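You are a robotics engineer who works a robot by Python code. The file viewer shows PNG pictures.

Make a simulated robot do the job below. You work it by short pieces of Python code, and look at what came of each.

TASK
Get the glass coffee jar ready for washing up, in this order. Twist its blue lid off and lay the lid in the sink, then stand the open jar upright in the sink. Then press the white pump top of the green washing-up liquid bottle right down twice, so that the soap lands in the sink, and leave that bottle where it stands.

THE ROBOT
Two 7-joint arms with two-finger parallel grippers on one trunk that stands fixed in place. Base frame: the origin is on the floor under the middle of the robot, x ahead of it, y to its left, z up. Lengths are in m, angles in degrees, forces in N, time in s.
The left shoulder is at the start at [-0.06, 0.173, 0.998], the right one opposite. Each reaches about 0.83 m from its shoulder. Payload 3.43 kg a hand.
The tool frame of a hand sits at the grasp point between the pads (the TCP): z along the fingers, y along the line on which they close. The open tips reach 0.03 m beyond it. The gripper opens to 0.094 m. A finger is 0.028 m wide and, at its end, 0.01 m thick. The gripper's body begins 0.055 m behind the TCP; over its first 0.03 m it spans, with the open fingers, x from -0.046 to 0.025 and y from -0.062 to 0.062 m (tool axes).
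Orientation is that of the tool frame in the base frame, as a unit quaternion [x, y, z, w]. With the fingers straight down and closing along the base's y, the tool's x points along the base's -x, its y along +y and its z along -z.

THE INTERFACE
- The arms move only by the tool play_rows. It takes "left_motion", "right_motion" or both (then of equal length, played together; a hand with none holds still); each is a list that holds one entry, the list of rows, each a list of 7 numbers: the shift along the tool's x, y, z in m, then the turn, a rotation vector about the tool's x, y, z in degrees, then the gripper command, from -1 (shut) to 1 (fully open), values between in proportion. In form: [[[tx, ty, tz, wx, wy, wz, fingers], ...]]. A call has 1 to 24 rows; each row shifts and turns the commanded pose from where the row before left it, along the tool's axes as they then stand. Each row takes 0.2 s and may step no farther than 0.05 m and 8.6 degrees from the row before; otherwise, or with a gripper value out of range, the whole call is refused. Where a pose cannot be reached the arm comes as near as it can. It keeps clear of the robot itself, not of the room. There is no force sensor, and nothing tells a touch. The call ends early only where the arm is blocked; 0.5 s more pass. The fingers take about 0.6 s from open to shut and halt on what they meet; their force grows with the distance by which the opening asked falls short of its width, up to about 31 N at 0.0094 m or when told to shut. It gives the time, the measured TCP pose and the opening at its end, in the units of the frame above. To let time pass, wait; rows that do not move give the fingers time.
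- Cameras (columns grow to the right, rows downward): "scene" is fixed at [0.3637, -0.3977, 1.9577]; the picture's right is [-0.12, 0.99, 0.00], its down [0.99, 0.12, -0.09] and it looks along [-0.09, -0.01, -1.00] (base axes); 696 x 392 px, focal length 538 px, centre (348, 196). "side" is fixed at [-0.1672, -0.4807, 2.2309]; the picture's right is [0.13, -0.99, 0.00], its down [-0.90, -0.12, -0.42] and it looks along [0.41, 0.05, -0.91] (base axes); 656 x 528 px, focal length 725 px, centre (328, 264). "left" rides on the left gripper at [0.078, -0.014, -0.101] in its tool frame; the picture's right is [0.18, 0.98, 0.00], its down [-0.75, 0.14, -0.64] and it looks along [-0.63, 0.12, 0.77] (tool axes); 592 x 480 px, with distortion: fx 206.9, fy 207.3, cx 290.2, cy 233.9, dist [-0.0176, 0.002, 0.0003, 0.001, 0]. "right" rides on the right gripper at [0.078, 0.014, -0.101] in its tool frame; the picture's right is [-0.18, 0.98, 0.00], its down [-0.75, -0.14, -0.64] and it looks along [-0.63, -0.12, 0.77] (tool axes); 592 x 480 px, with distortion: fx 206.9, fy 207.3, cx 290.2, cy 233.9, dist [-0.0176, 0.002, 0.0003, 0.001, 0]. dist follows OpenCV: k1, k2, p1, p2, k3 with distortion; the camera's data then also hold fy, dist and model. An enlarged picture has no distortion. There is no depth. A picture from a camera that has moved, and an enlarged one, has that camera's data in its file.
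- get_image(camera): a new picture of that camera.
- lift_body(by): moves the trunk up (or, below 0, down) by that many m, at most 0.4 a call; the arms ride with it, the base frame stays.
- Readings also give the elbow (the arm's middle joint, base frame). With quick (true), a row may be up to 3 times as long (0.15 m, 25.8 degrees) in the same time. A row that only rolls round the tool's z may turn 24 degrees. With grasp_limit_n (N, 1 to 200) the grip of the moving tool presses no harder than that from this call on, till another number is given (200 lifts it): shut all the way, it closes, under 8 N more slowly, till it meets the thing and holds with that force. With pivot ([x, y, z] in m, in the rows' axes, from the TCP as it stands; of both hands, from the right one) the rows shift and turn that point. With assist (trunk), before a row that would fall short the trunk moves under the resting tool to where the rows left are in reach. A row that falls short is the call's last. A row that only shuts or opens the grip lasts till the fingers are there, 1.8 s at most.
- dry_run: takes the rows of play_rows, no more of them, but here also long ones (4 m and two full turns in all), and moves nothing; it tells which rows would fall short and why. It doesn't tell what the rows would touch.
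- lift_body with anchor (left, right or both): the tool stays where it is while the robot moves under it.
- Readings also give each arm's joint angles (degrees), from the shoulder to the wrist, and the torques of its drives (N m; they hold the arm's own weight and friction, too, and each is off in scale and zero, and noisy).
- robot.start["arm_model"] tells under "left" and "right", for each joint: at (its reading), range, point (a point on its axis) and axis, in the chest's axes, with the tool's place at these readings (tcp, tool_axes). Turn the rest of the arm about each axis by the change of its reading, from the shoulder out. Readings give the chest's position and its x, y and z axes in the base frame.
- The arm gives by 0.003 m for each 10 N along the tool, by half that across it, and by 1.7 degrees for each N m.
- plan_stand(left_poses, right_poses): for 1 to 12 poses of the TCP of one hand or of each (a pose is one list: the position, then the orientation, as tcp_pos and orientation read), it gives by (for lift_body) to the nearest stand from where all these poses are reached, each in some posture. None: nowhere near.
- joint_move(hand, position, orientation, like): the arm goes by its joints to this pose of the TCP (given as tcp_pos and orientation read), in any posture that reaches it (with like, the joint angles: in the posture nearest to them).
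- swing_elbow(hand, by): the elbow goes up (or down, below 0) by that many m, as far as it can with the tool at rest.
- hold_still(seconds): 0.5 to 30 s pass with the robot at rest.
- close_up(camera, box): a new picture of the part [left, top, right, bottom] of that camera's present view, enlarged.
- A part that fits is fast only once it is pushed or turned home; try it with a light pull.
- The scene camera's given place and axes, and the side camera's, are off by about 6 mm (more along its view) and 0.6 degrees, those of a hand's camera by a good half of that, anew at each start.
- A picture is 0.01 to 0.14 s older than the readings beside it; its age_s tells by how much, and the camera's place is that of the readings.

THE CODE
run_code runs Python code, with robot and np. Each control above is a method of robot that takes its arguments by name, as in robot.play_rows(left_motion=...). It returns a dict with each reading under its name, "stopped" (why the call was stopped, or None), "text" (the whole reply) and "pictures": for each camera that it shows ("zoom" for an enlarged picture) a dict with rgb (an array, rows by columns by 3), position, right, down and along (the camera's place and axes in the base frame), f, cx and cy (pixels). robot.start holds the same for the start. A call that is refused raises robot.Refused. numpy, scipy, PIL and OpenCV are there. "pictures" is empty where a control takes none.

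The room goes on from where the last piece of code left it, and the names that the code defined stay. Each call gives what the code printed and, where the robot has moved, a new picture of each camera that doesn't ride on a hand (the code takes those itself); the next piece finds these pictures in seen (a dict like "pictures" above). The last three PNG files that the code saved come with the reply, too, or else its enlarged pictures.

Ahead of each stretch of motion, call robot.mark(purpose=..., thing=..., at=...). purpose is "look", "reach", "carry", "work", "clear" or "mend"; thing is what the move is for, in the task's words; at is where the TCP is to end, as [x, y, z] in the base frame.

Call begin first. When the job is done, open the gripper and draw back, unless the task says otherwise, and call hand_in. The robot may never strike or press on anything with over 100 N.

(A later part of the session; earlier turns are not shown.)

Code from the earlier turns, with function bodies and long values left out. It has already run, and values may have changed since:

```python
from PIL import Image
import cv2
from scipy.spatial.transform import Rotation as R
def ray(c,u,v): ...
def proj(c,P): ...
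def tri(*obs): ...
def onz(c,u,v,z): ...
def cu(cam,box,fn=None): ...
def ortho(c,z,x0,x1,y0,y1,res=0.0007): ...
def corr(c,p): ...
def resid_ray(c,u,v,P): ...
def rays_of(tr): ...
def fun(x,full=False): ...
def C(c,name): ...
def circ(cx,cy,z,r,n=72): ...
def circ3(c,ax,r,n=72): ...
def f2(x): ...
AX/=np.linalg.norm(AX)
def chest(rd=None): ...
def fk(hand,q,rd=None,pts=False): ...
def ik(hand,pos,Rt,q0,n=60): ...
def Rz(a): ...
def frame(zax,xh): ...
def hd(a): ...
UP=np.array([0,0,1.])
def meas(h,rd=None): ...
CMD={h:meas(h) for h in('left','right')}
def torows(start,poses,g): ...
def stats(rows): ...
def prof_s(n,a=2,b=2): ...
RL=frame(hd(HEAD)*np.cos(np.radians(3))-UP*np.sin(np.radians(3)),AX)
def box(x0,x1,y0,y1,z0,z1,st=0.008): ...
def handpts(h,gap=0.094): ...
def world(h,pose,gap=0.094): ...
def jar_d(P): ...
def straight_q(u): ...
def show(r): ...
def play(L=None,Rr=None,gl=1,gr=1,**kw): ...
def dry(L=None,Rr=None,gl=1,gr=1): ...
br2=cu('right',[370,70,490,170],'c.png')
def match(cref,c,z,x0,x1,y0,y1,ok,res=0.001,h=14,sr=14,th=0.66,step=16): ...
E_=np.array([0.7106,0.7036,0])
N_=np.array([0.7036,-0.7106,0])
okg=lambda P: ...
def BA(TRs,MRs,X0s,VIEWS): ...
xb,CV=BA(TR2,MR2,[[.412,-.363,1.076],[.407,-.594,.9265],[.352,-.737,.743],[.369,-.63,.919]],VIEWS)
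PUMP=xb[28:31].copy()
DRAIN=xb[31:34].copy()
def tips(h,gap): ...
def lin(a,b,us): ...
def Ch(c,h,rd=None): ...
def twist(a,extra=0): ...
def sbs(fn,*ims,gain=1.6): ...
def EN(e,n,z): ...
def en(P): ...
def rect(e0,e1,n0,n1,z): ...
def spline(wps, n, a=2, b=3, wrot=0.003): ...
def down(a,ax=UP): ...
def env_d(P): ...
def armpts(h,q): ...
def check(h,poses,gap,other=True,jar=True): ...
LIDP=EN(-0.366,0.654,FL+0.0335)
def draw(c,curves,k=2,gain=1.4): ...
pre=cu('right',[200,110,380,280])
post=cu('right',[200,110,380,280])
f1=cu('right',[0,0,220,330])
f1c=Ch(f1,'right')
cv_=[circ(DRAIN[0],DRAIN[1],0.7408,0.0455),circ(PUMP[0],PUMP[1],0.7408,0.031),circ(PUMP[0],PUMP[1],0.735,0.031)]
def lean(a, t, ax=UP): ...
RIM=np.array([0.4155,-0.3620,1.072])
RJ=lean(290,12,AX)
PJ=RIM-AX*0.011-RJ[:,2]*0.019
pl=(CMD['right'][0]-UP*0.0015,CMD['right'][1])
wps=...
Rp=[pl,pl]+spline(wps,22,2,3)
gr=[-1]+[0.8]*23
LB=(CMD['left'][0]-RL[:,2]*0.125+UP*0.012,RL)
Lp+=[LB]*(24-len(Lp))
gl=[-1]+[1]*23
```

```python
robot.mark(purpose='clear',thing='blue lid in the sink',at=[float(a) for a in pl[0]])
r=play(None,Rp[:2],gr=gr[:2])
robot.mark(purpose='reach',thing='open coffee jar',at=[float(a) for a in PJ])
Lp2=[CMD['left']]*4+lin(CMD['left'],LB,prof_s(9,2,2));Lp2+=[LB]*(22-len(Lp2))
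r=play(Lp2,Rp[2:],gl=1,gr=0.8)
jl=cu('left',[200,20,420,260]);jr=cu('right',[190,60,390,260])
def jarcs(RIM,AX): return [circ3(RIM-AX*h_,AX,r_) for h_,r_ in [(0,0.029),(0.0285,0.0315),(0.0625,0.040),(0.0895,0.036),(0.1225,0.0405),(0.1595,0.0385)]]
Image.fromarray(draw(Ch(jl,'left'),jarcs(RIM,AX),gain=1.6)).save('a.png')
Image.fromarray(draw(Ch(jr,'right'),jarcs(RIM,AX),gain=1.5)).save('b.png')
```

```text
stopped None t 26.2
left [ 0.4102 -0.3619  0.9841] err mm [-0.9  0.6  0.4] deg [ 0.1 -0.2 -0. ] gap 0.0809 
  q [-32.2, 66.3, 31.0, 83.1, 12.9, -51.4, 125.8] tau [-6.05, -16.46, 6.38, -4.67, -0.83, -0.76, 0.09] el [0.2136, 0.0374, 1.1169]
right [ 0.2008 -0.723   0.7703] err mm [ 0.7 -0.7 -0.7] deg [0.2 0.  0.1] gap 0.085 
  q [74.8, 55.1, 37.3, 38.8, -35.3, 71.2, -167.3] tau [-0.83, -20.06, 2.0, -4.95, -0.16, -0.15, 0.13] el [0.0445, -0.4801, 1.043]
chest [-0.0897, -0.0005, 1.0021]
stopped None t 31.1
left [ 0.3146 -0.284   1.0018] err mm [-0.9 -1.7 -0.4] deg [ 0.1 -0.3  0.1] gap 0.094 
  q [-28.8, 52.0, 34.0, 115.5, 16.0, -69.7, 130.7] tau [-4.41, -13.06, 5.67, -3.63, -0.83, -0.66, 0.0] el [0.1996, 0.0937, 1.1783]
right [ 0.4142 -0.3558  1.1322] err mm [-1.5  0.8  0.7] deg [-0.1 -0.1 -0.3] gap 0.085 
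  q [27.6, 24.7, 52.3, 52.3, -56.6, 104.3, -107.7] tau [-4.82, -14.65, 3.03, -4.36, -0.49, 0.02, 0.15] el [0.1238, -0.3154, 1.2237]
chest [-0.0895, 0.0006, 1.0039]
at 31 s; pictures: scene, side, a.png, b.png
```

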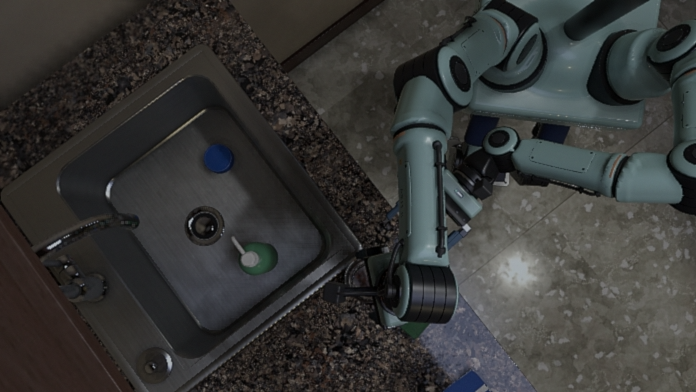

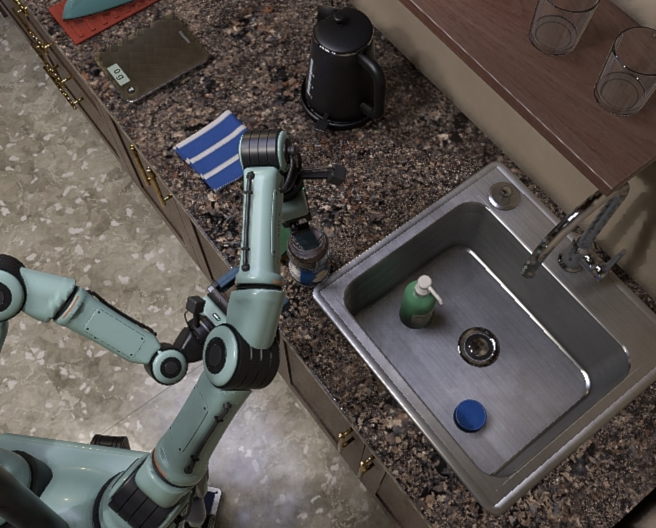

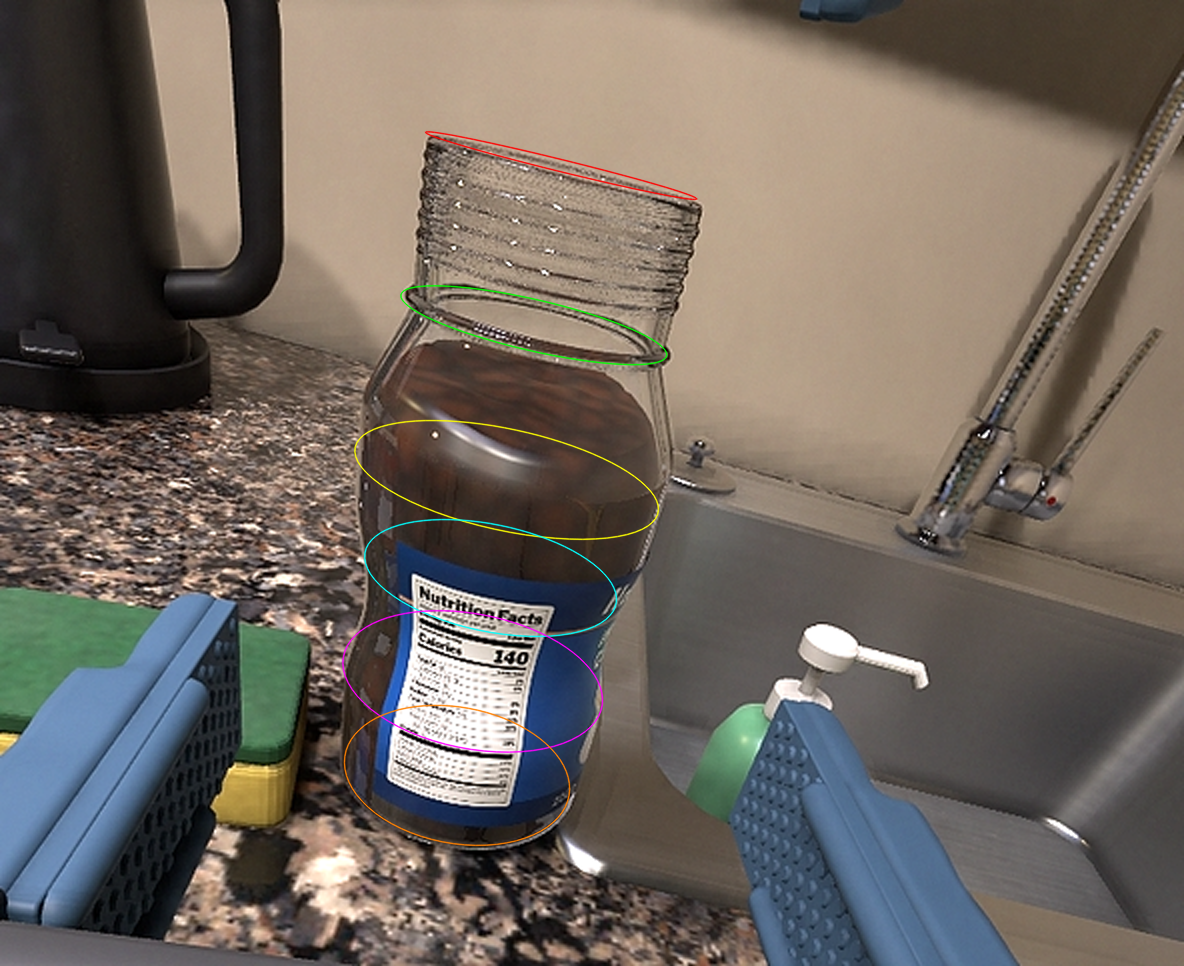

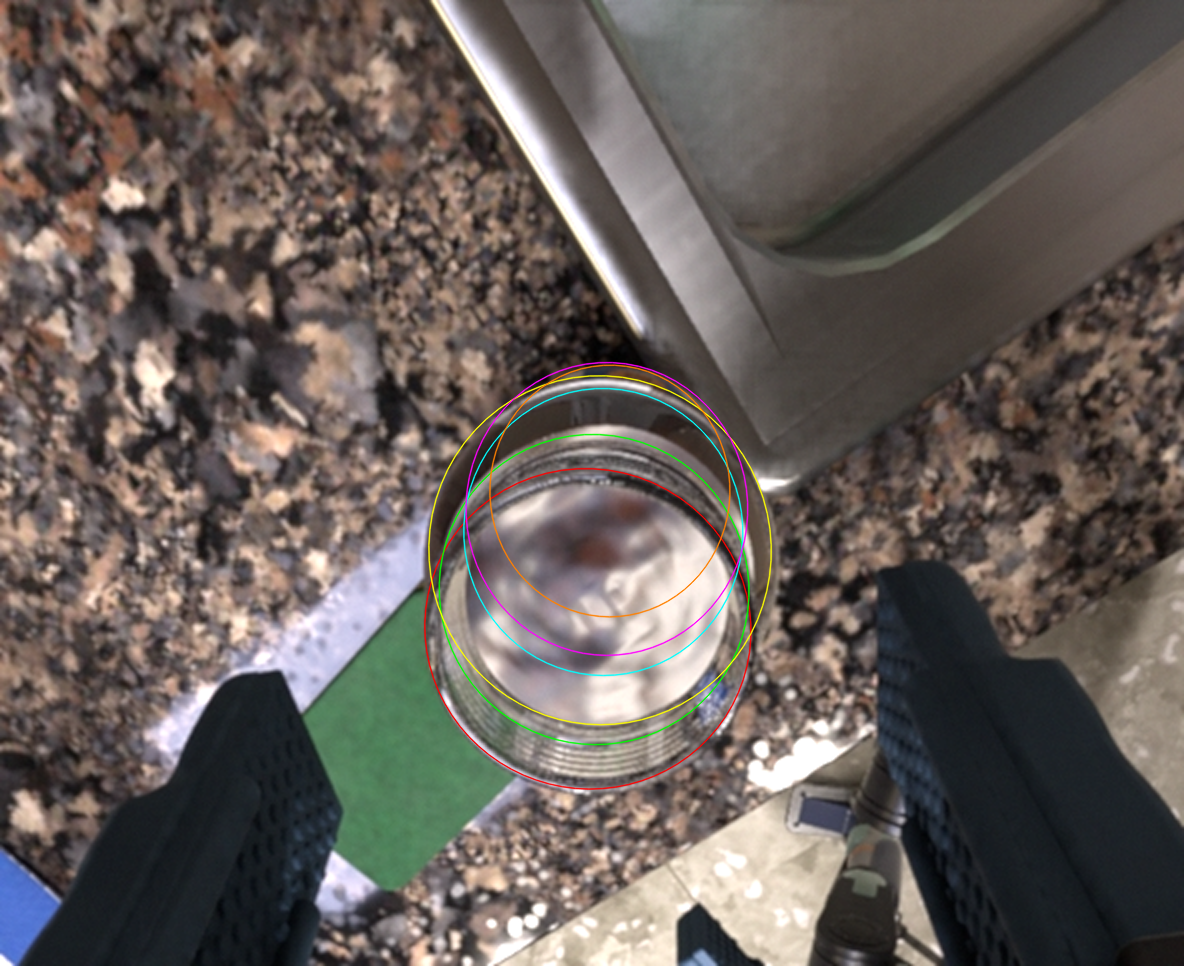

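```python
def blue_centre(c):
    im=c['rgb'].astype(float);m=((im[...,2]>im[...,0]*1.6+8)&(im[...,2]>im[...,1]*1.25)).astype(np.uint8)
    cn=max(cv2.findContours(m,cv2.RETR_EXTERNAL,cv2.CHAIN_APPROX_NONE)[0],key=len)[:,0,:];return cn
a_=cu('scene',[185,130,255,190]);b_=cu('side',[430,380,510,450])
lp=np.array([0.2008,-0.723])
cv_=[circ(*lp,0.739+0.0255,0.0318),circ(*lp,0.739,0.0322)]
sbs('a.png',draw(C(a_,'scene'),cv_,k=1,gain=2.5),draw(C(b_,'side'),cv_,k=1,gain=1.5),gain=1)
RJg=(PJ+np.array([0,-0.0005,0]),RJ)
# jar carry
RP=lean(292,12)
off=RJ.T@(RIM-AX*0.1615-RJg[0])   # jar foot in tool frame
def tcp_for(foot,Rm): return (foot-Rm@off,Rm)
f0=RIM-AX*0.1615;print(f0,off)
FL=0.738
wps=[RJg,tcp_for(f0+UP*0.03,RJ),tcp_for(EN(-0.04,0.553,0.95),lean(290,12,UP+(AX-UP)*0.5)),tcp_for(EN(-0.19,0.60,0.947),lean(291,12)),tcp_for(EN(-0.255,0.634,0.915),RP),tcp_for(EN(-0.260,0.640,0.86),RP),tcp_for(EN(-0.260,0.640,FL+0.012),RP)]
Jp=spline(wps,24,4,4)
check('right',Jp,0.06,jar=False)
for p,Rm in Jp:
    ft=p+Rm@off;ax=Rm@RJ.T@AX
    pts=np.vstack([circ3(ft+ax*h_,ax,0.041) for h_ in(0,0.03,0.06,0.1)]);print(en(ft).round(3),*env_d(pts),end=' | ')
dry(None,[RJg]+Jp[:23],gr=0.8)
```

```text
[ 0.4113 -0.3666  0.9106] [-0.0317 -0.0002  0.1661]
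[0.042 0.546 1.085] [  35.   23.   53.   64.  -53.   95. -104.] e0.000 env 0.136 0.283 0.216 forearm 0.332 jar 0.000 oth 0.078
[0.042 0.546 1.095] [  34.   23.   53.   62.  -54.   97. -105.] e0.000 env 0.146 0.283 0.223 forearm 0.333 jar 0.000 oth 0.084
[0.042 0.546 1.111] [  32.   24.   53.   58.  -55.  100. -106.] e0.000 env 0.162 0.283 0.233 forearm 0.333 jar 0.004 oth 0.093
[0.022 0.547 1.116] [  37.   21.   54.   61.  -52.   98. -108.] e0.000 env 0.167 0.265 0.228 forearm 0.344 jar 0.008 oth 0.094
[-0.004  0.548  1.118] [  43.   17.   55.   64.  -48.   95. -111.] e0.000 env 0.17 0.244 0.221 forearm 0.357 jar 0.010 oth 0.096
[-0.03   0.549  1.119] [  50.   14.   55.   66.  -44.   92. -115.] e0.000 env 0.171 0.224 0.214 forearm 0.368 jar 0.010 oth 0.103
[-0.056  0.552  1.119] [  56.   11.   55.   68.  -40.   89. -119.] e0.000 env 0.171 0.204 0.206 forearm 0.376 jar 0.025 oth 0.114
[-0.081  0.557  1.119] [  61.    9.   54.   69.  -36.   87. -124.] e0.000 env 0.171 0.183 0.197 forearm 0.38 jar 0.049 oth 0.127
[-0.106  0.565  1.118] [  65.    8.   53.   68.  -33.   86. -129.] e0.000 env 0.171 0.163 0.188 forearm 0.381 jar 0.070 oth 0.139
[-0.13   0.573  1.118] [  69.    8.   52.   67.  -32.   85. -134.] e0.000 env 0.171 0.143 0.181 forearm 0.379 jar 0.093 oth 0.154
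[-0.155  0.583  1.117] [  71.    9.   51.   64.  -30.   85. -138.] e0.000 env 0.17 0.124 0.176 forearm 0.375 jar 0.116 oth 0.172
[-0.179  0.593  1.117] [  73.   10.   50.   61.  -30.   85. -142.] e0.000 env 0.17 0.105 0.173 forearm 0.37 jar 0.134 oth 0.192
[-0.202  0.603  1.114] [  74.   13.   50.   58.  -30.   86. -145.] e0.000 env 0.168 0.086 0.171 forearm 0.362 jar 0.153 oth 0.205
[-0.225  0.614  1.107] [  74.   15.   49.   55.  -31.   86. -148.] e0.000 env 0.163 0.068 0.165 forearm 0.351 jar 0.170 oth 0.218
[-0.245  0.625  1.096] [  75.   18.   48.   52.  -32.   86. -151.] e0.000 env 0.154 0.054 0.157 forearm 0.338 jar 0.186 oth 0.229
[-0.256  0.633  1.074] [  76.   20.   48.   53.  -32.   83. -152.] e0.000 env 0.137 0.047 0.14 forearm 0.327 jar 0.192 oth 0.229
[-0.258  0.636  1.049] [  77.   20.   48.   57.  -32.   79. -151.] e0.000 env 0.114 0.044 0.12 forearm 0.318 jar 0.191 oth 0.223
[-0.259  0.637  1.023] [  79.   21.   48.   62.  -32.   74. -150.] e0.000 env 0.093 0.043 0.101 forearm 0.307 jar 0.188 oth 0.217
[-0.259  0.637  0.997] [  80.   21.   47.   66.  -33.   70. -149.] e0.000 env 0.073 0.043 0.086 forearm 0.284 jar 0.184 oth 0.211
[-0.259  0.637  0.971] [  80.   22.   46.   69.  -34.   66. -147.] e0.000 env 0.059 0.048 0.075 forearm 0.259 jar 0.180 oth 0.206
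[-0.259  0.637  0.95 ] [  80.   23.   46.   72.  -35.   63. -146.] e0.000 env 0.052 0.051 0.066 forearm 0.239 jar 0.178 oth 0.202
[-0.259  0.637  0.935] [  80.   24.   45.   73.  -35.   60. -145.] e0.000 env 0.045 0.054 0.062 forearm 0.223 jar 0.176 oth 0.199
[-0.259  0.637  0.924] [  80.   25.   45.   74.  -36.   59. -145.] e0.000 env 0.043 0.058 0.062 forearm 0.213 jar 0.174 oth 0.198
[-0.259  0.637  0.919] [  80.   25.   45.   75.  -36.   58. -144.] e0.000 env 0.042 0.06 0.062 forearm 0.208 jar 0.174 oth 0.197
[0.034 0.55  0.916] 0.0 0.334 0.151 | [0.034 0.55  0.926] 0.01 0.331 0.151 | [0.034 0.55  0.942] 0.025 0.328 0.152 | [0.015 0.551 0.947] 0.03 0.311 0.139 | [-0.01   0.551  0.949] 0.033 0.291 0.124 | [-0.035  0.553  0.95 ] 0.034 0.271 0.11 | [-0.06   0.555  0.95 ] 0.034 0.251 0.096 | [-0.085  0.561  0.95 ] 0.034 0.231 0.084 | [-0.109  0.568  0.949] 0.034 0.21 0.072 | [-0.133  0.577  0.949] 0.034 0.19 0.063 | [-0.157  0.586  0.948] 0.033 0.17 0.058 | [-0.18   0.596  0.947] 0.032 0.151 0.056 | [-0.204  0.606  0.945] 0.031 0.135 0.058 | [-0.226  0.617  0.938] 0.028 0.122 0.063 | [-0.246  0.628  0.927] 0.029 0.116 0.07 | [-0.257  0.636  0.905] 0.034 0.123 0.075 | [-0.259  0.639  0.88 ] 0.035 0.141 0.076 | [-0.26   0.64   0.854] 0.034 0.162 0.076 | [-0.26   0.64   0.828] 0.031 0.184 0.076 | [-0.26   0.64   0.802] 0.029 0.208 0.076 | [-0.26   0.64   0.781] 0.027 0.227 0.076 | [-0.26   0.64   0.766] 0.026 0.241 0.076 | [-0.26   0.64   0.755] 0.025 0.251 0.076 | [-0.26  0.64  0.75] 0.024 0.256 0.076 | (24, np.float64(0.052), np.float64(0.39))
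every row is in reach
at 31 s; pictures: scene, side, a.png
```

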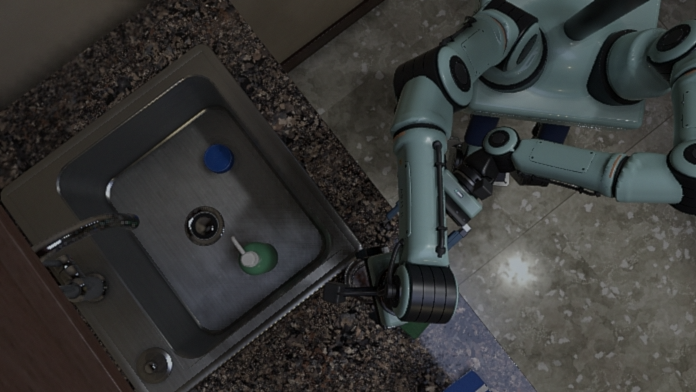

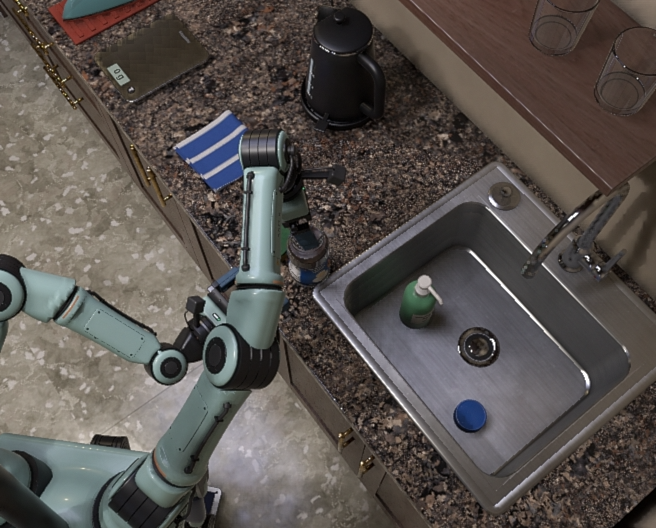

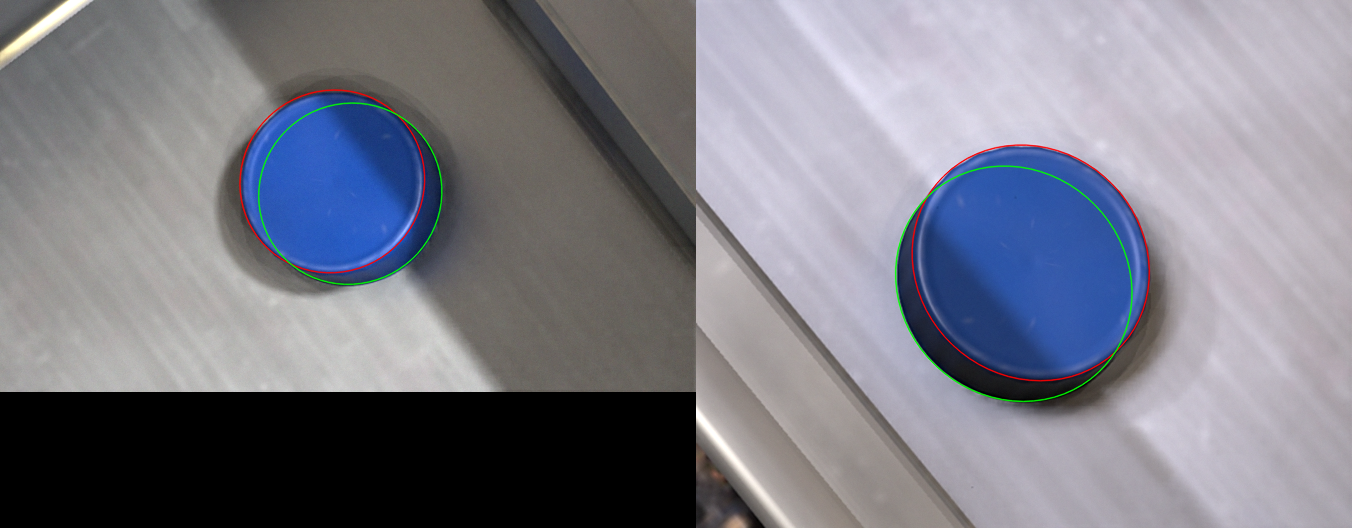

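```python
robot.mark(purpose='reach',thing='open coffee jar',at=[float(a) for a in RJg[0]])
Rp=lin(CMD['right'],RJg,prof_s(5,1,2))
r=play(None,Rp+[RJg,RJg],gr=[0.8]*6+[-1])
jl=cu('left',[200,20,420,260]);jr=cu('right',[190,90,390,290])
Image.fromarray(draw(Ch(jl,'left'),jarcs(RIM,AX),gain=1.6)).save('a.png')
Image.fromarray(draw(Ch(jr,'right'),jarcs(RIM,AX)[:1],gain=1.5,k=1)).save('b.png')
```

```text
stopped None t 33.6
left [ 0.3146 -0.2841  1.0018] err mm [-0.9 -1.8 -0.4] deg [ 0.2 -0.1 -0.1] gap 0.094 
  q [-28.8, 51.9, 34.1, 115.5, 16.0, -69.6, 130.7] tau [-4.51, -12.87, 5.63, -3.68, -0.83, -0.7, -0.01] el [0.1994, 0.0928, 1.1768]
right [ 0.4154 -0.3593  1.0794] err mm [ 1.1 -0.7 -0.1] deg [ 0.   0.  -0.1] gap 0.059 
  q [36.0, 23.4, 54.4, 65.0, -53.7, 94.5, -103.2] tau [-4.49, -14.97, 3.88, -4.49, -0.41, -0.08, 0.1] el [0.1092, -0.3319, 1.2235]
chest [-0.0886, 0.0001, 1.0025]
at 34 s; pictures: scene, side, a.png, b.png
```

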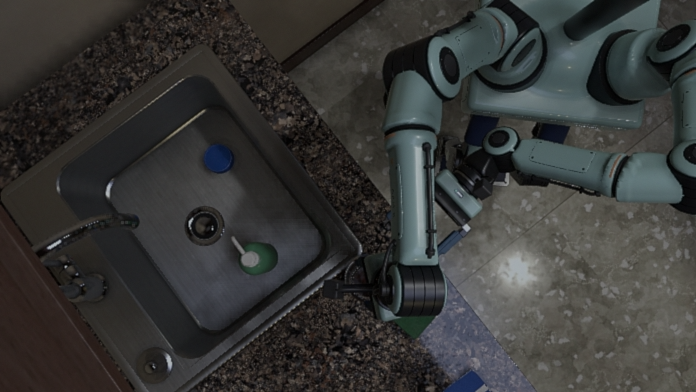

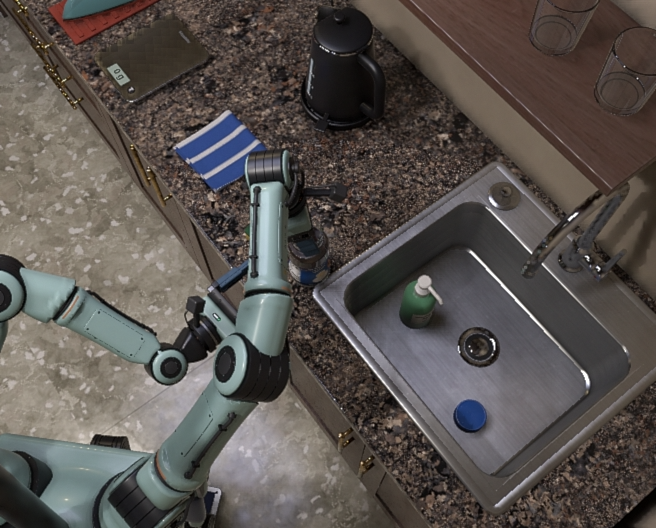

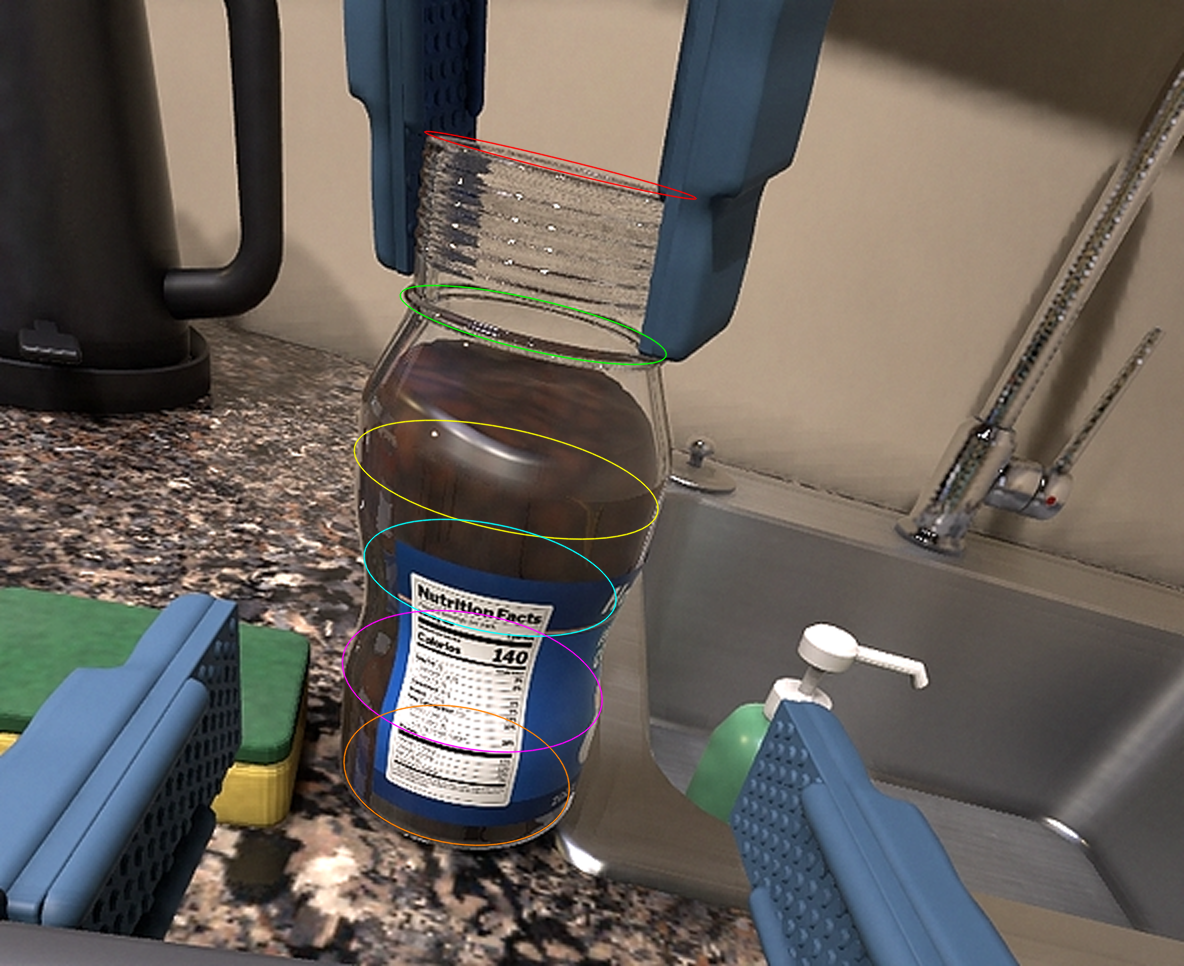

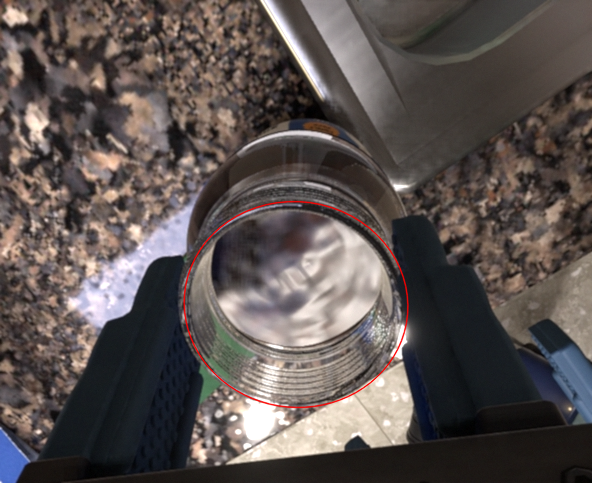

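```python
robot.mark(purpose='carry',thing='open coffee jar into the sink',at=[float(a) for a in tcp_for(EN(-0.260,0.640,FL),RP)[0]])
r=play(None,Jp,gr=-1)
jr2=cu('right',[190,90,390,290]);sbs('b.png',jr['rgb'],jr2['rgb'],gain=1.5)
p,Rm=meas('right');ft=p+Rm@off;ax=Rm@RJ.T@AX;print(ft,ax)
jc=jarcs(ft+ax*0.1615,ax)
a_=cu('scene',[190,140,310,240]);b_=cu('side',[380,310,500,430])
sbs('a.png',draw(C(a_,'scene'),jc,k=1,gain=2.5),draw(C(b_,'side'),jc,k=1,gain=1.5),gain=1)
```

```text
stopped None t 38.8
left [ 0.3148 -0.2845  1.0016] err mm [-0.7 -2.2 -0.6] deg [ 0.2 -0.2  0. ] gap 0.094 
  q [-28.8, 51.9, 34.1, 115.5, 16.0, -69.6, 130.7] tau [-4.56, -12.84, 5.72, -3.65, -0.82, -0.71, 0.01] el [0.1994, 0.0928, 1.1768]
right [ 0.2644 -0.6351  0.9177] err mm [ 0.3 -0.5 -1.4] deg [ 0.2 -0.  -0.1] gap 0.059 
  q [78.9, 25.0, 43.7, 74.7, -35.7, 58.1, -144.7] tau [-1.94, -18.34, 3.33, -6.79, -0.42, -0.49, 0.15] el [0.024, -0.4123, 1.2016]
chest [-0.0884, -0.0003, 1.0025]
[ 0.266  -0.6377  0.7486] [-0.0007 -0.0032  1.    ]
at 39 s; pictures: scene, side, b.png, a.png
```

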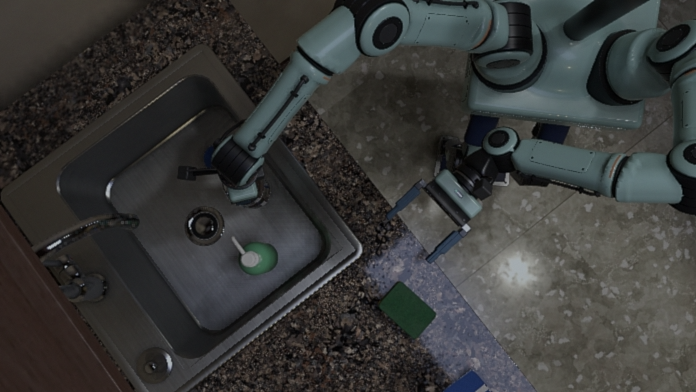

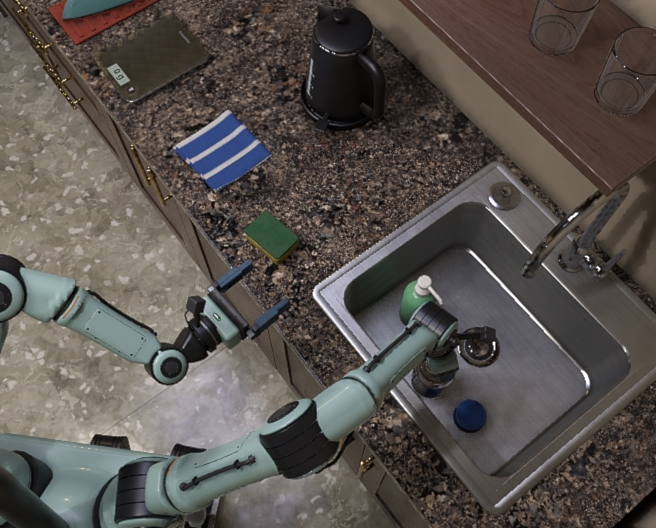

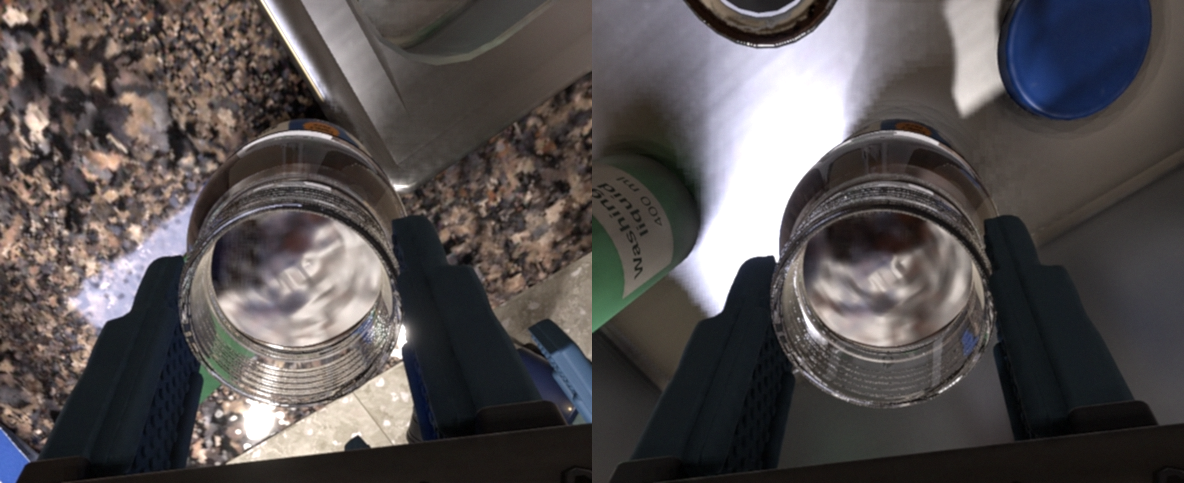

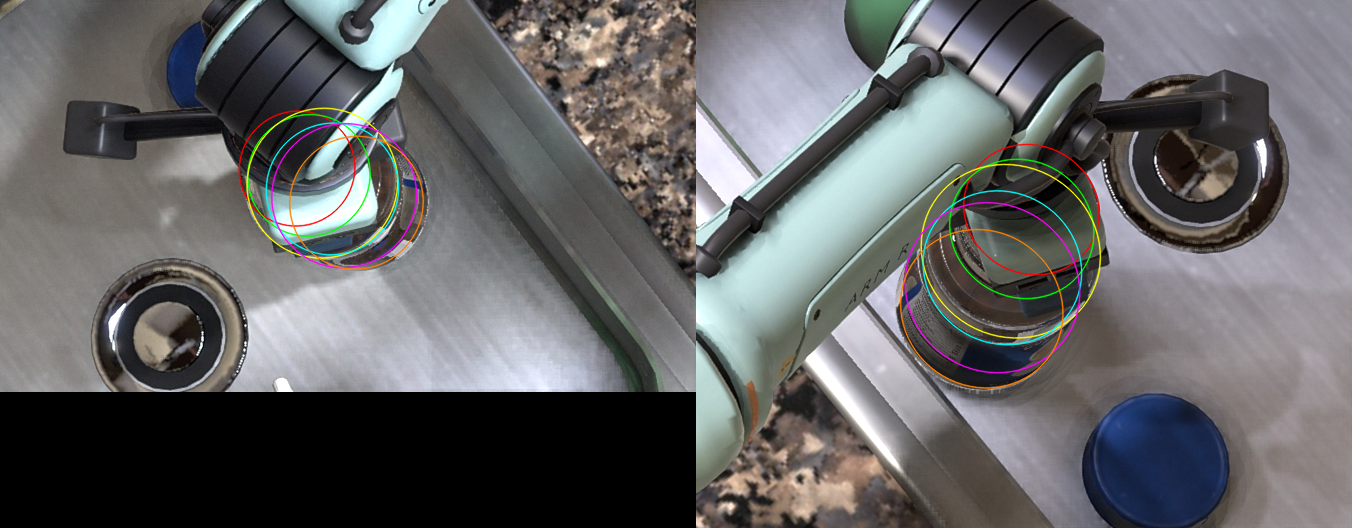

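```python
tgt=(CMD['right'][0]-UP*0.014,CMD['right'][1])
r=play(None,lin(CMD['right'],tgt,[0.35,0.65,0.85,1]),gr=-1)
p,Rm=meas('right');print(p+Rm@off)
jr3=cu('right',[190,90,390,290]);sbs('b.png',jr2['rgb'],jr3['rgb'],gain=1.5)
```

```text
stopped None t 39.9
left [ 0.3143 -0.2835  1.0019] err mm [-1.2 -1.2 -0.3] deg [ 0.1 -0.2 -0. ] gap 0.094 
  q [-28.8, 51.9, 34.1, 115.5, 16.0, -69.6, 130.7] tau [-4.57, -12.41, 5.71, -3.65, -0.82, -0.73, -0.01] el [0.1994, 0.0928, 1.1768]
right [ 0.2643 -0.6325  0.9092] err mm [0.2 2.1 4.1] deg [-0.5 -0.2 -0. ] gap 0.059 
  q [78.9, 24.9, 43.1, 76.5, -36.5, 56.0, -143.6] tau [-1.16, -12.63, 1.78, -3.62, -0.13, -0.29, 0.15] el [0.0261, -0.4124, 1.1996]
chest [-0.0888, 0.0006, 1.0026]
[ 0.2662 -0.637   0.7402]
at 40 s; pictures: scene, side, b.png
```

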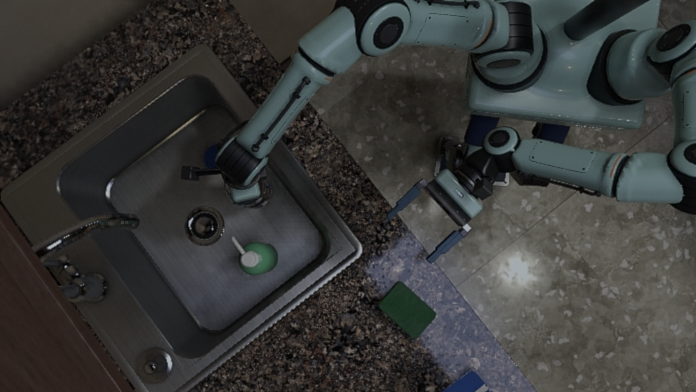

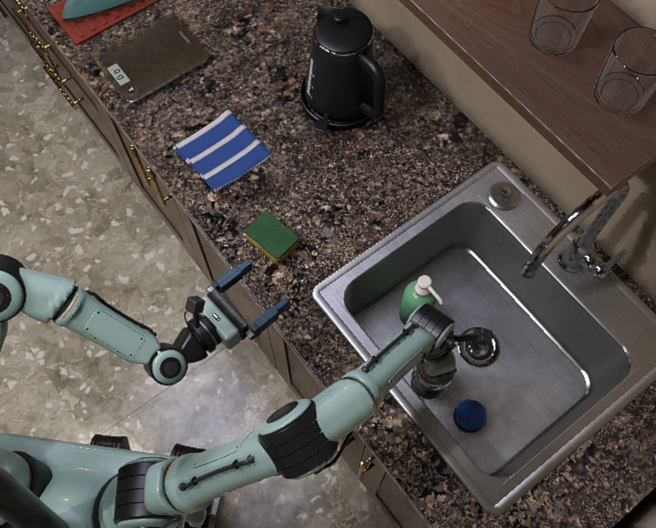

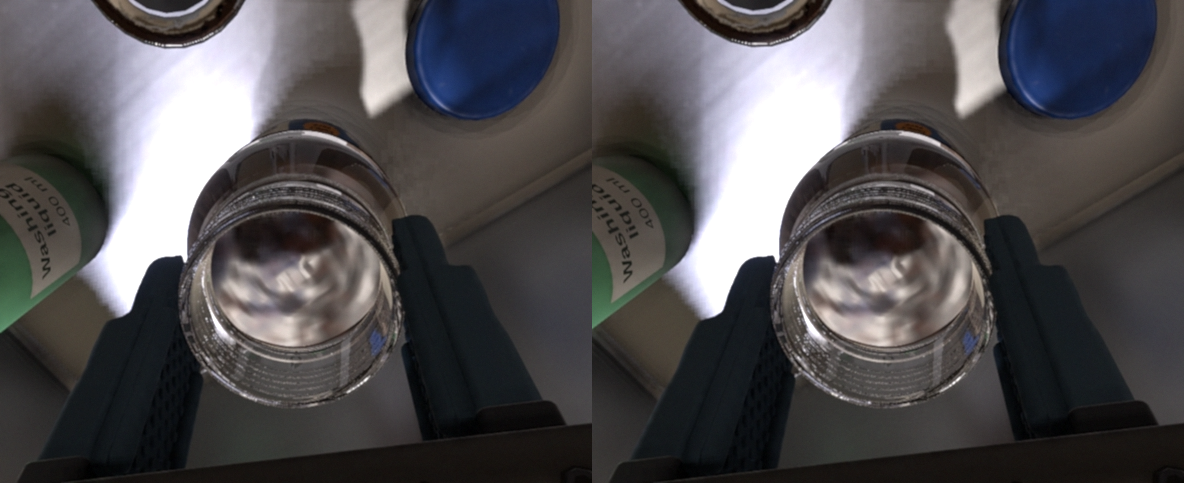

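```python
pl0=cu('left',[335,160,395,215]);c_=Ch(pl0,'left')
cv_=[circ(PUMP[0],PUMP[1],z_,r_) for z_,r_ in[(PUMP[2],0.012),(PUMP[2]-0.012,0.014),(PUMP[2]-0.028,0.015)]]
Image.fromarray(draw(c_,cv_,gain=1.0)).save('a.png')
pr0=cu('right',[0,60,200,330]);Image.fromarray(draw(Ch(pr0,'right'),cv_,gain=1.3)).save('b.png')
Image.fromarray(draw(corr(br2,CV[5]),cv_,gain=1.2)).save('c.png')
```

```text
at 40 s; pictures: a.png, b.png, c.png
```

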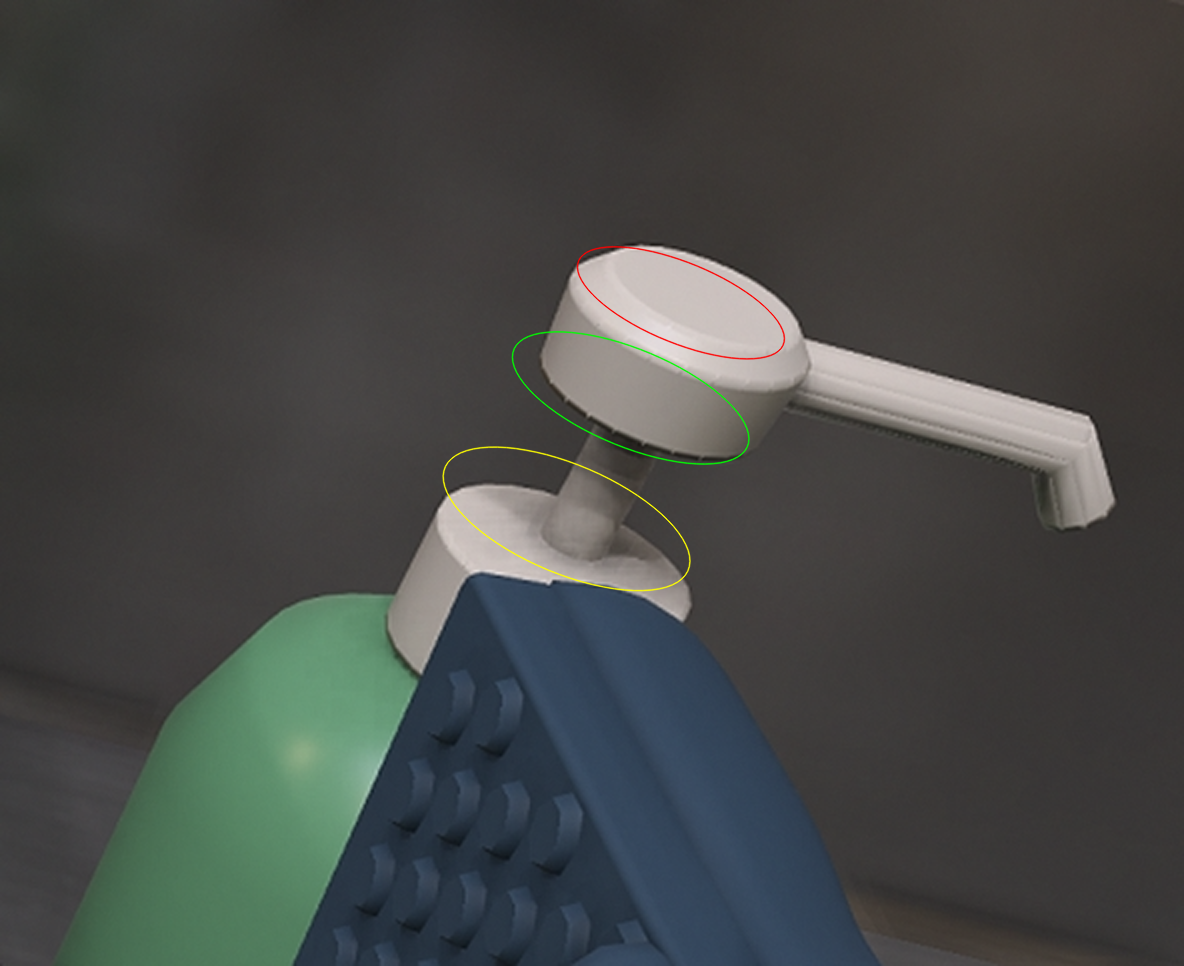

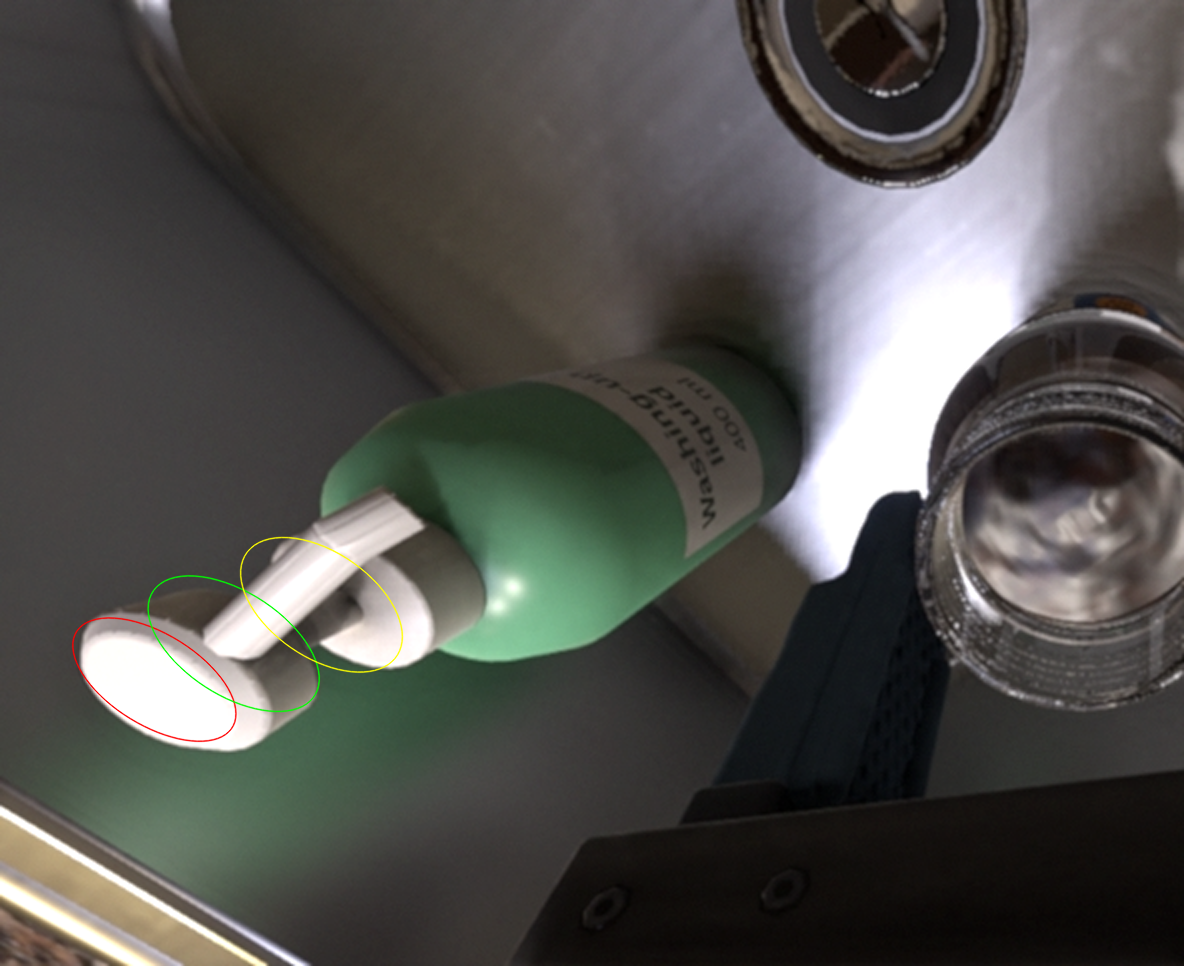

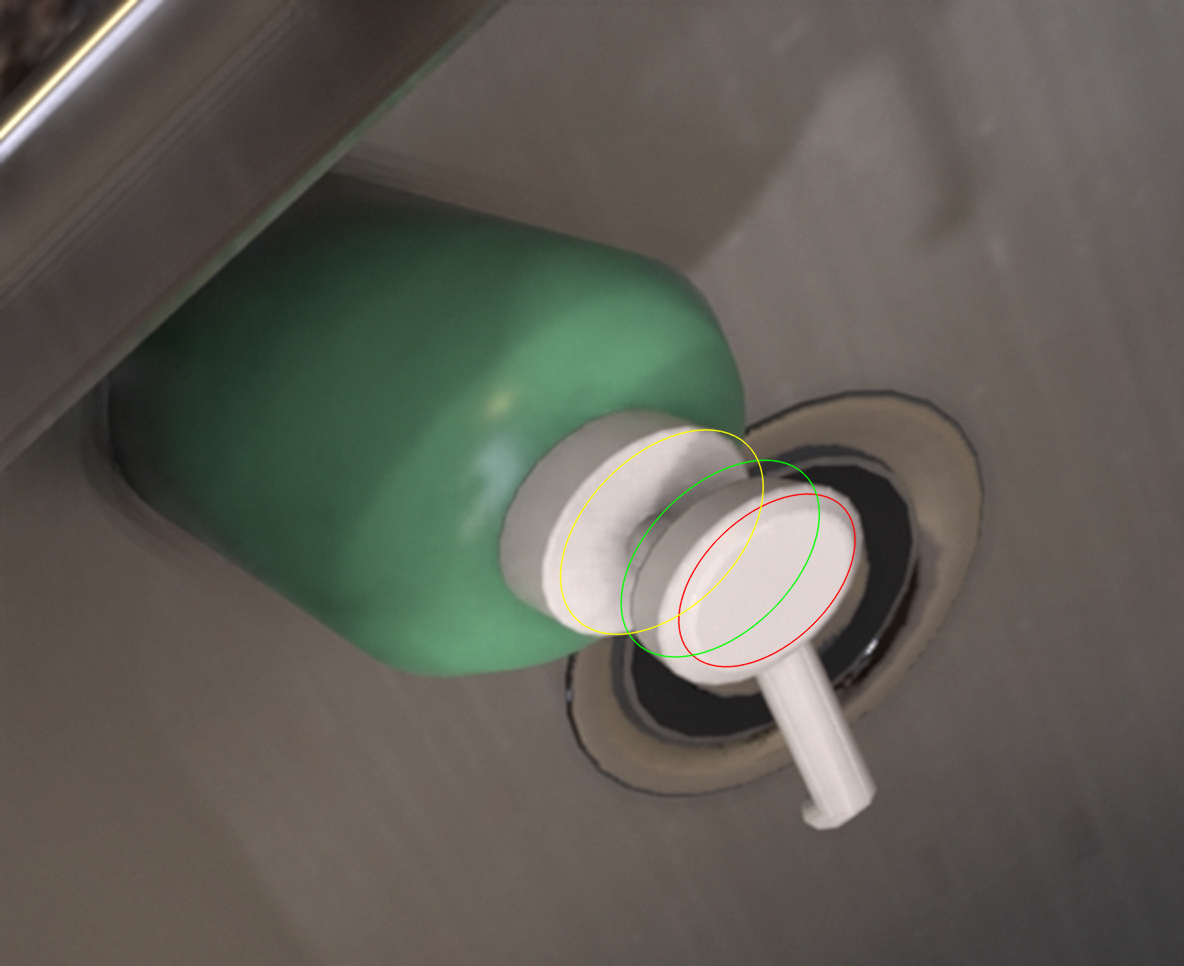

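```python
PUMP=np.linalg.solve(np.array([E_,N_,UP]),[-0.1270,0.7102,0.9252])
RQ=lean(305,19);TIP=np.array([-0.0105,0,0.03])
def atpump(h): return (PUMP+UP*h-RQ@TIP,RQ)
p0,R0c=CMD['right'];pu=(p0+UP*0.0035,R0c)
wps=[pu,(pu[0]+UP*0.045,R0c),(EN(-0.225,0.655,0.985),lean(296,14)),(atpump(0.034)[0]-E_*0.025-N_*0.013,lean(303,18)),atpump(0.018)]
Rp=spline(wps,13,2,3);gr=[0.7]*4+[0.2,-0.4]+[-1]*7
check('right',Rp+[atpump(-0.03)],0.03)
t=dry(None,[pu,pu]+Rp+[atpump(-0.03)],gr=[-1,0.7]+gr+[-1])
```

```text
[-0.259  0.637  0.915] [  79.   25.   43.   75.  -36.   58. -145.] e0.000 env 0.045 0.062 0.07 forearm 0.204 jar 0.173 oth 0.196
[-0.259  0.637  0.929] [  79.   24.   44.   74.  -35.   59. -145.] e0.000 env 0.05 0.056 0.077 forearm 0.218 jar 0.175 oth 0.198
[-0.259  0.637  0.95 ] [  79.   23.   45.   72.  -34.   62. -147.] e0.000 env 0.056 0.051 0.08 forearm 0.238 jar 0.177 oth 0.202
[-0.252  0.64   0.968] [  79.   22.   45.   70.  -34.   64. -148.] e0.000 env 0.067 0.045 0.08 forearm 0.255 jar 0.174 oth 0.202
[-0.238  0.648  0.98 ] [  76.   23.   46.   67.  -35.   66. -148.] e0.000 env 0.079 0.038 0.07 forearm 0.267 jar 0.164 oth 0.198
[-0.221  0.657  0.986] [  73.   24.   46.   65.  -37.   68. -147.] e0.000 env 0.092 0.034 0.056 forearm 0.272 jar 0.151 oth 0.195
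[-0.203  0.668  0.988] [  69.   25.   46.   62.  -39.   68. -147.] e0.000 env 0.103 0.03 0.042 forearm 0.273 jar 0.138 oth 0.192
[-0.186  0.678  0.99 ] [  65.   27.   45.   60.  -42.   69. -147.] e0.000 env 0.114 0.028 0.033 forearm 0.273 jar 0.126 oth 0.191
[-0.168  0.688  0.991] [  62.   29.   45.   56.  -44.   70. -147.] e0.000 env 0.109 0.037 0.033 forearm 0.27 jar 0.115 oth 0.191
[-0.15   0.698  0.991] [  58.   31.   44.   53.  -46.   71. -147.] e0.000 env 0.093 0.053 0.033 forearm 0.263 jar 0.104 oth 0.192
[-0.138  0.705  0.984] [  56.   33.   44.   52.  -48.   71. -147.] e0.000 env 0.079 0.065 0.027 forearm 0.256 jar 0.097 oth 0.192
[-0.131  0.709  0.978] [  54.   34.   44.   51.  -49.   70. -146.] e0.000 env 0.07 0.073 0.02 forearm 0.25 jar 0.092 oth 0.191
[-0.127  0.71   0.975] [  54.   34.   43.   51.  -49.   70. -146.] e0.000 env 0.066 0.077 0.017 forearm 0.248 jar 0.090 oth 0.190
[-0.127  0.71   0.927] [  56.   36.   42.   57.  -50.   63. -143.] e0.000 env 0.046 0.082 0.0 forearm 0.214 jar 0.084 oth 0.176
(16, np.float64(0.048), np.float64(2.0))
every row is in reach
at 40 s; pictures: scene, side
```

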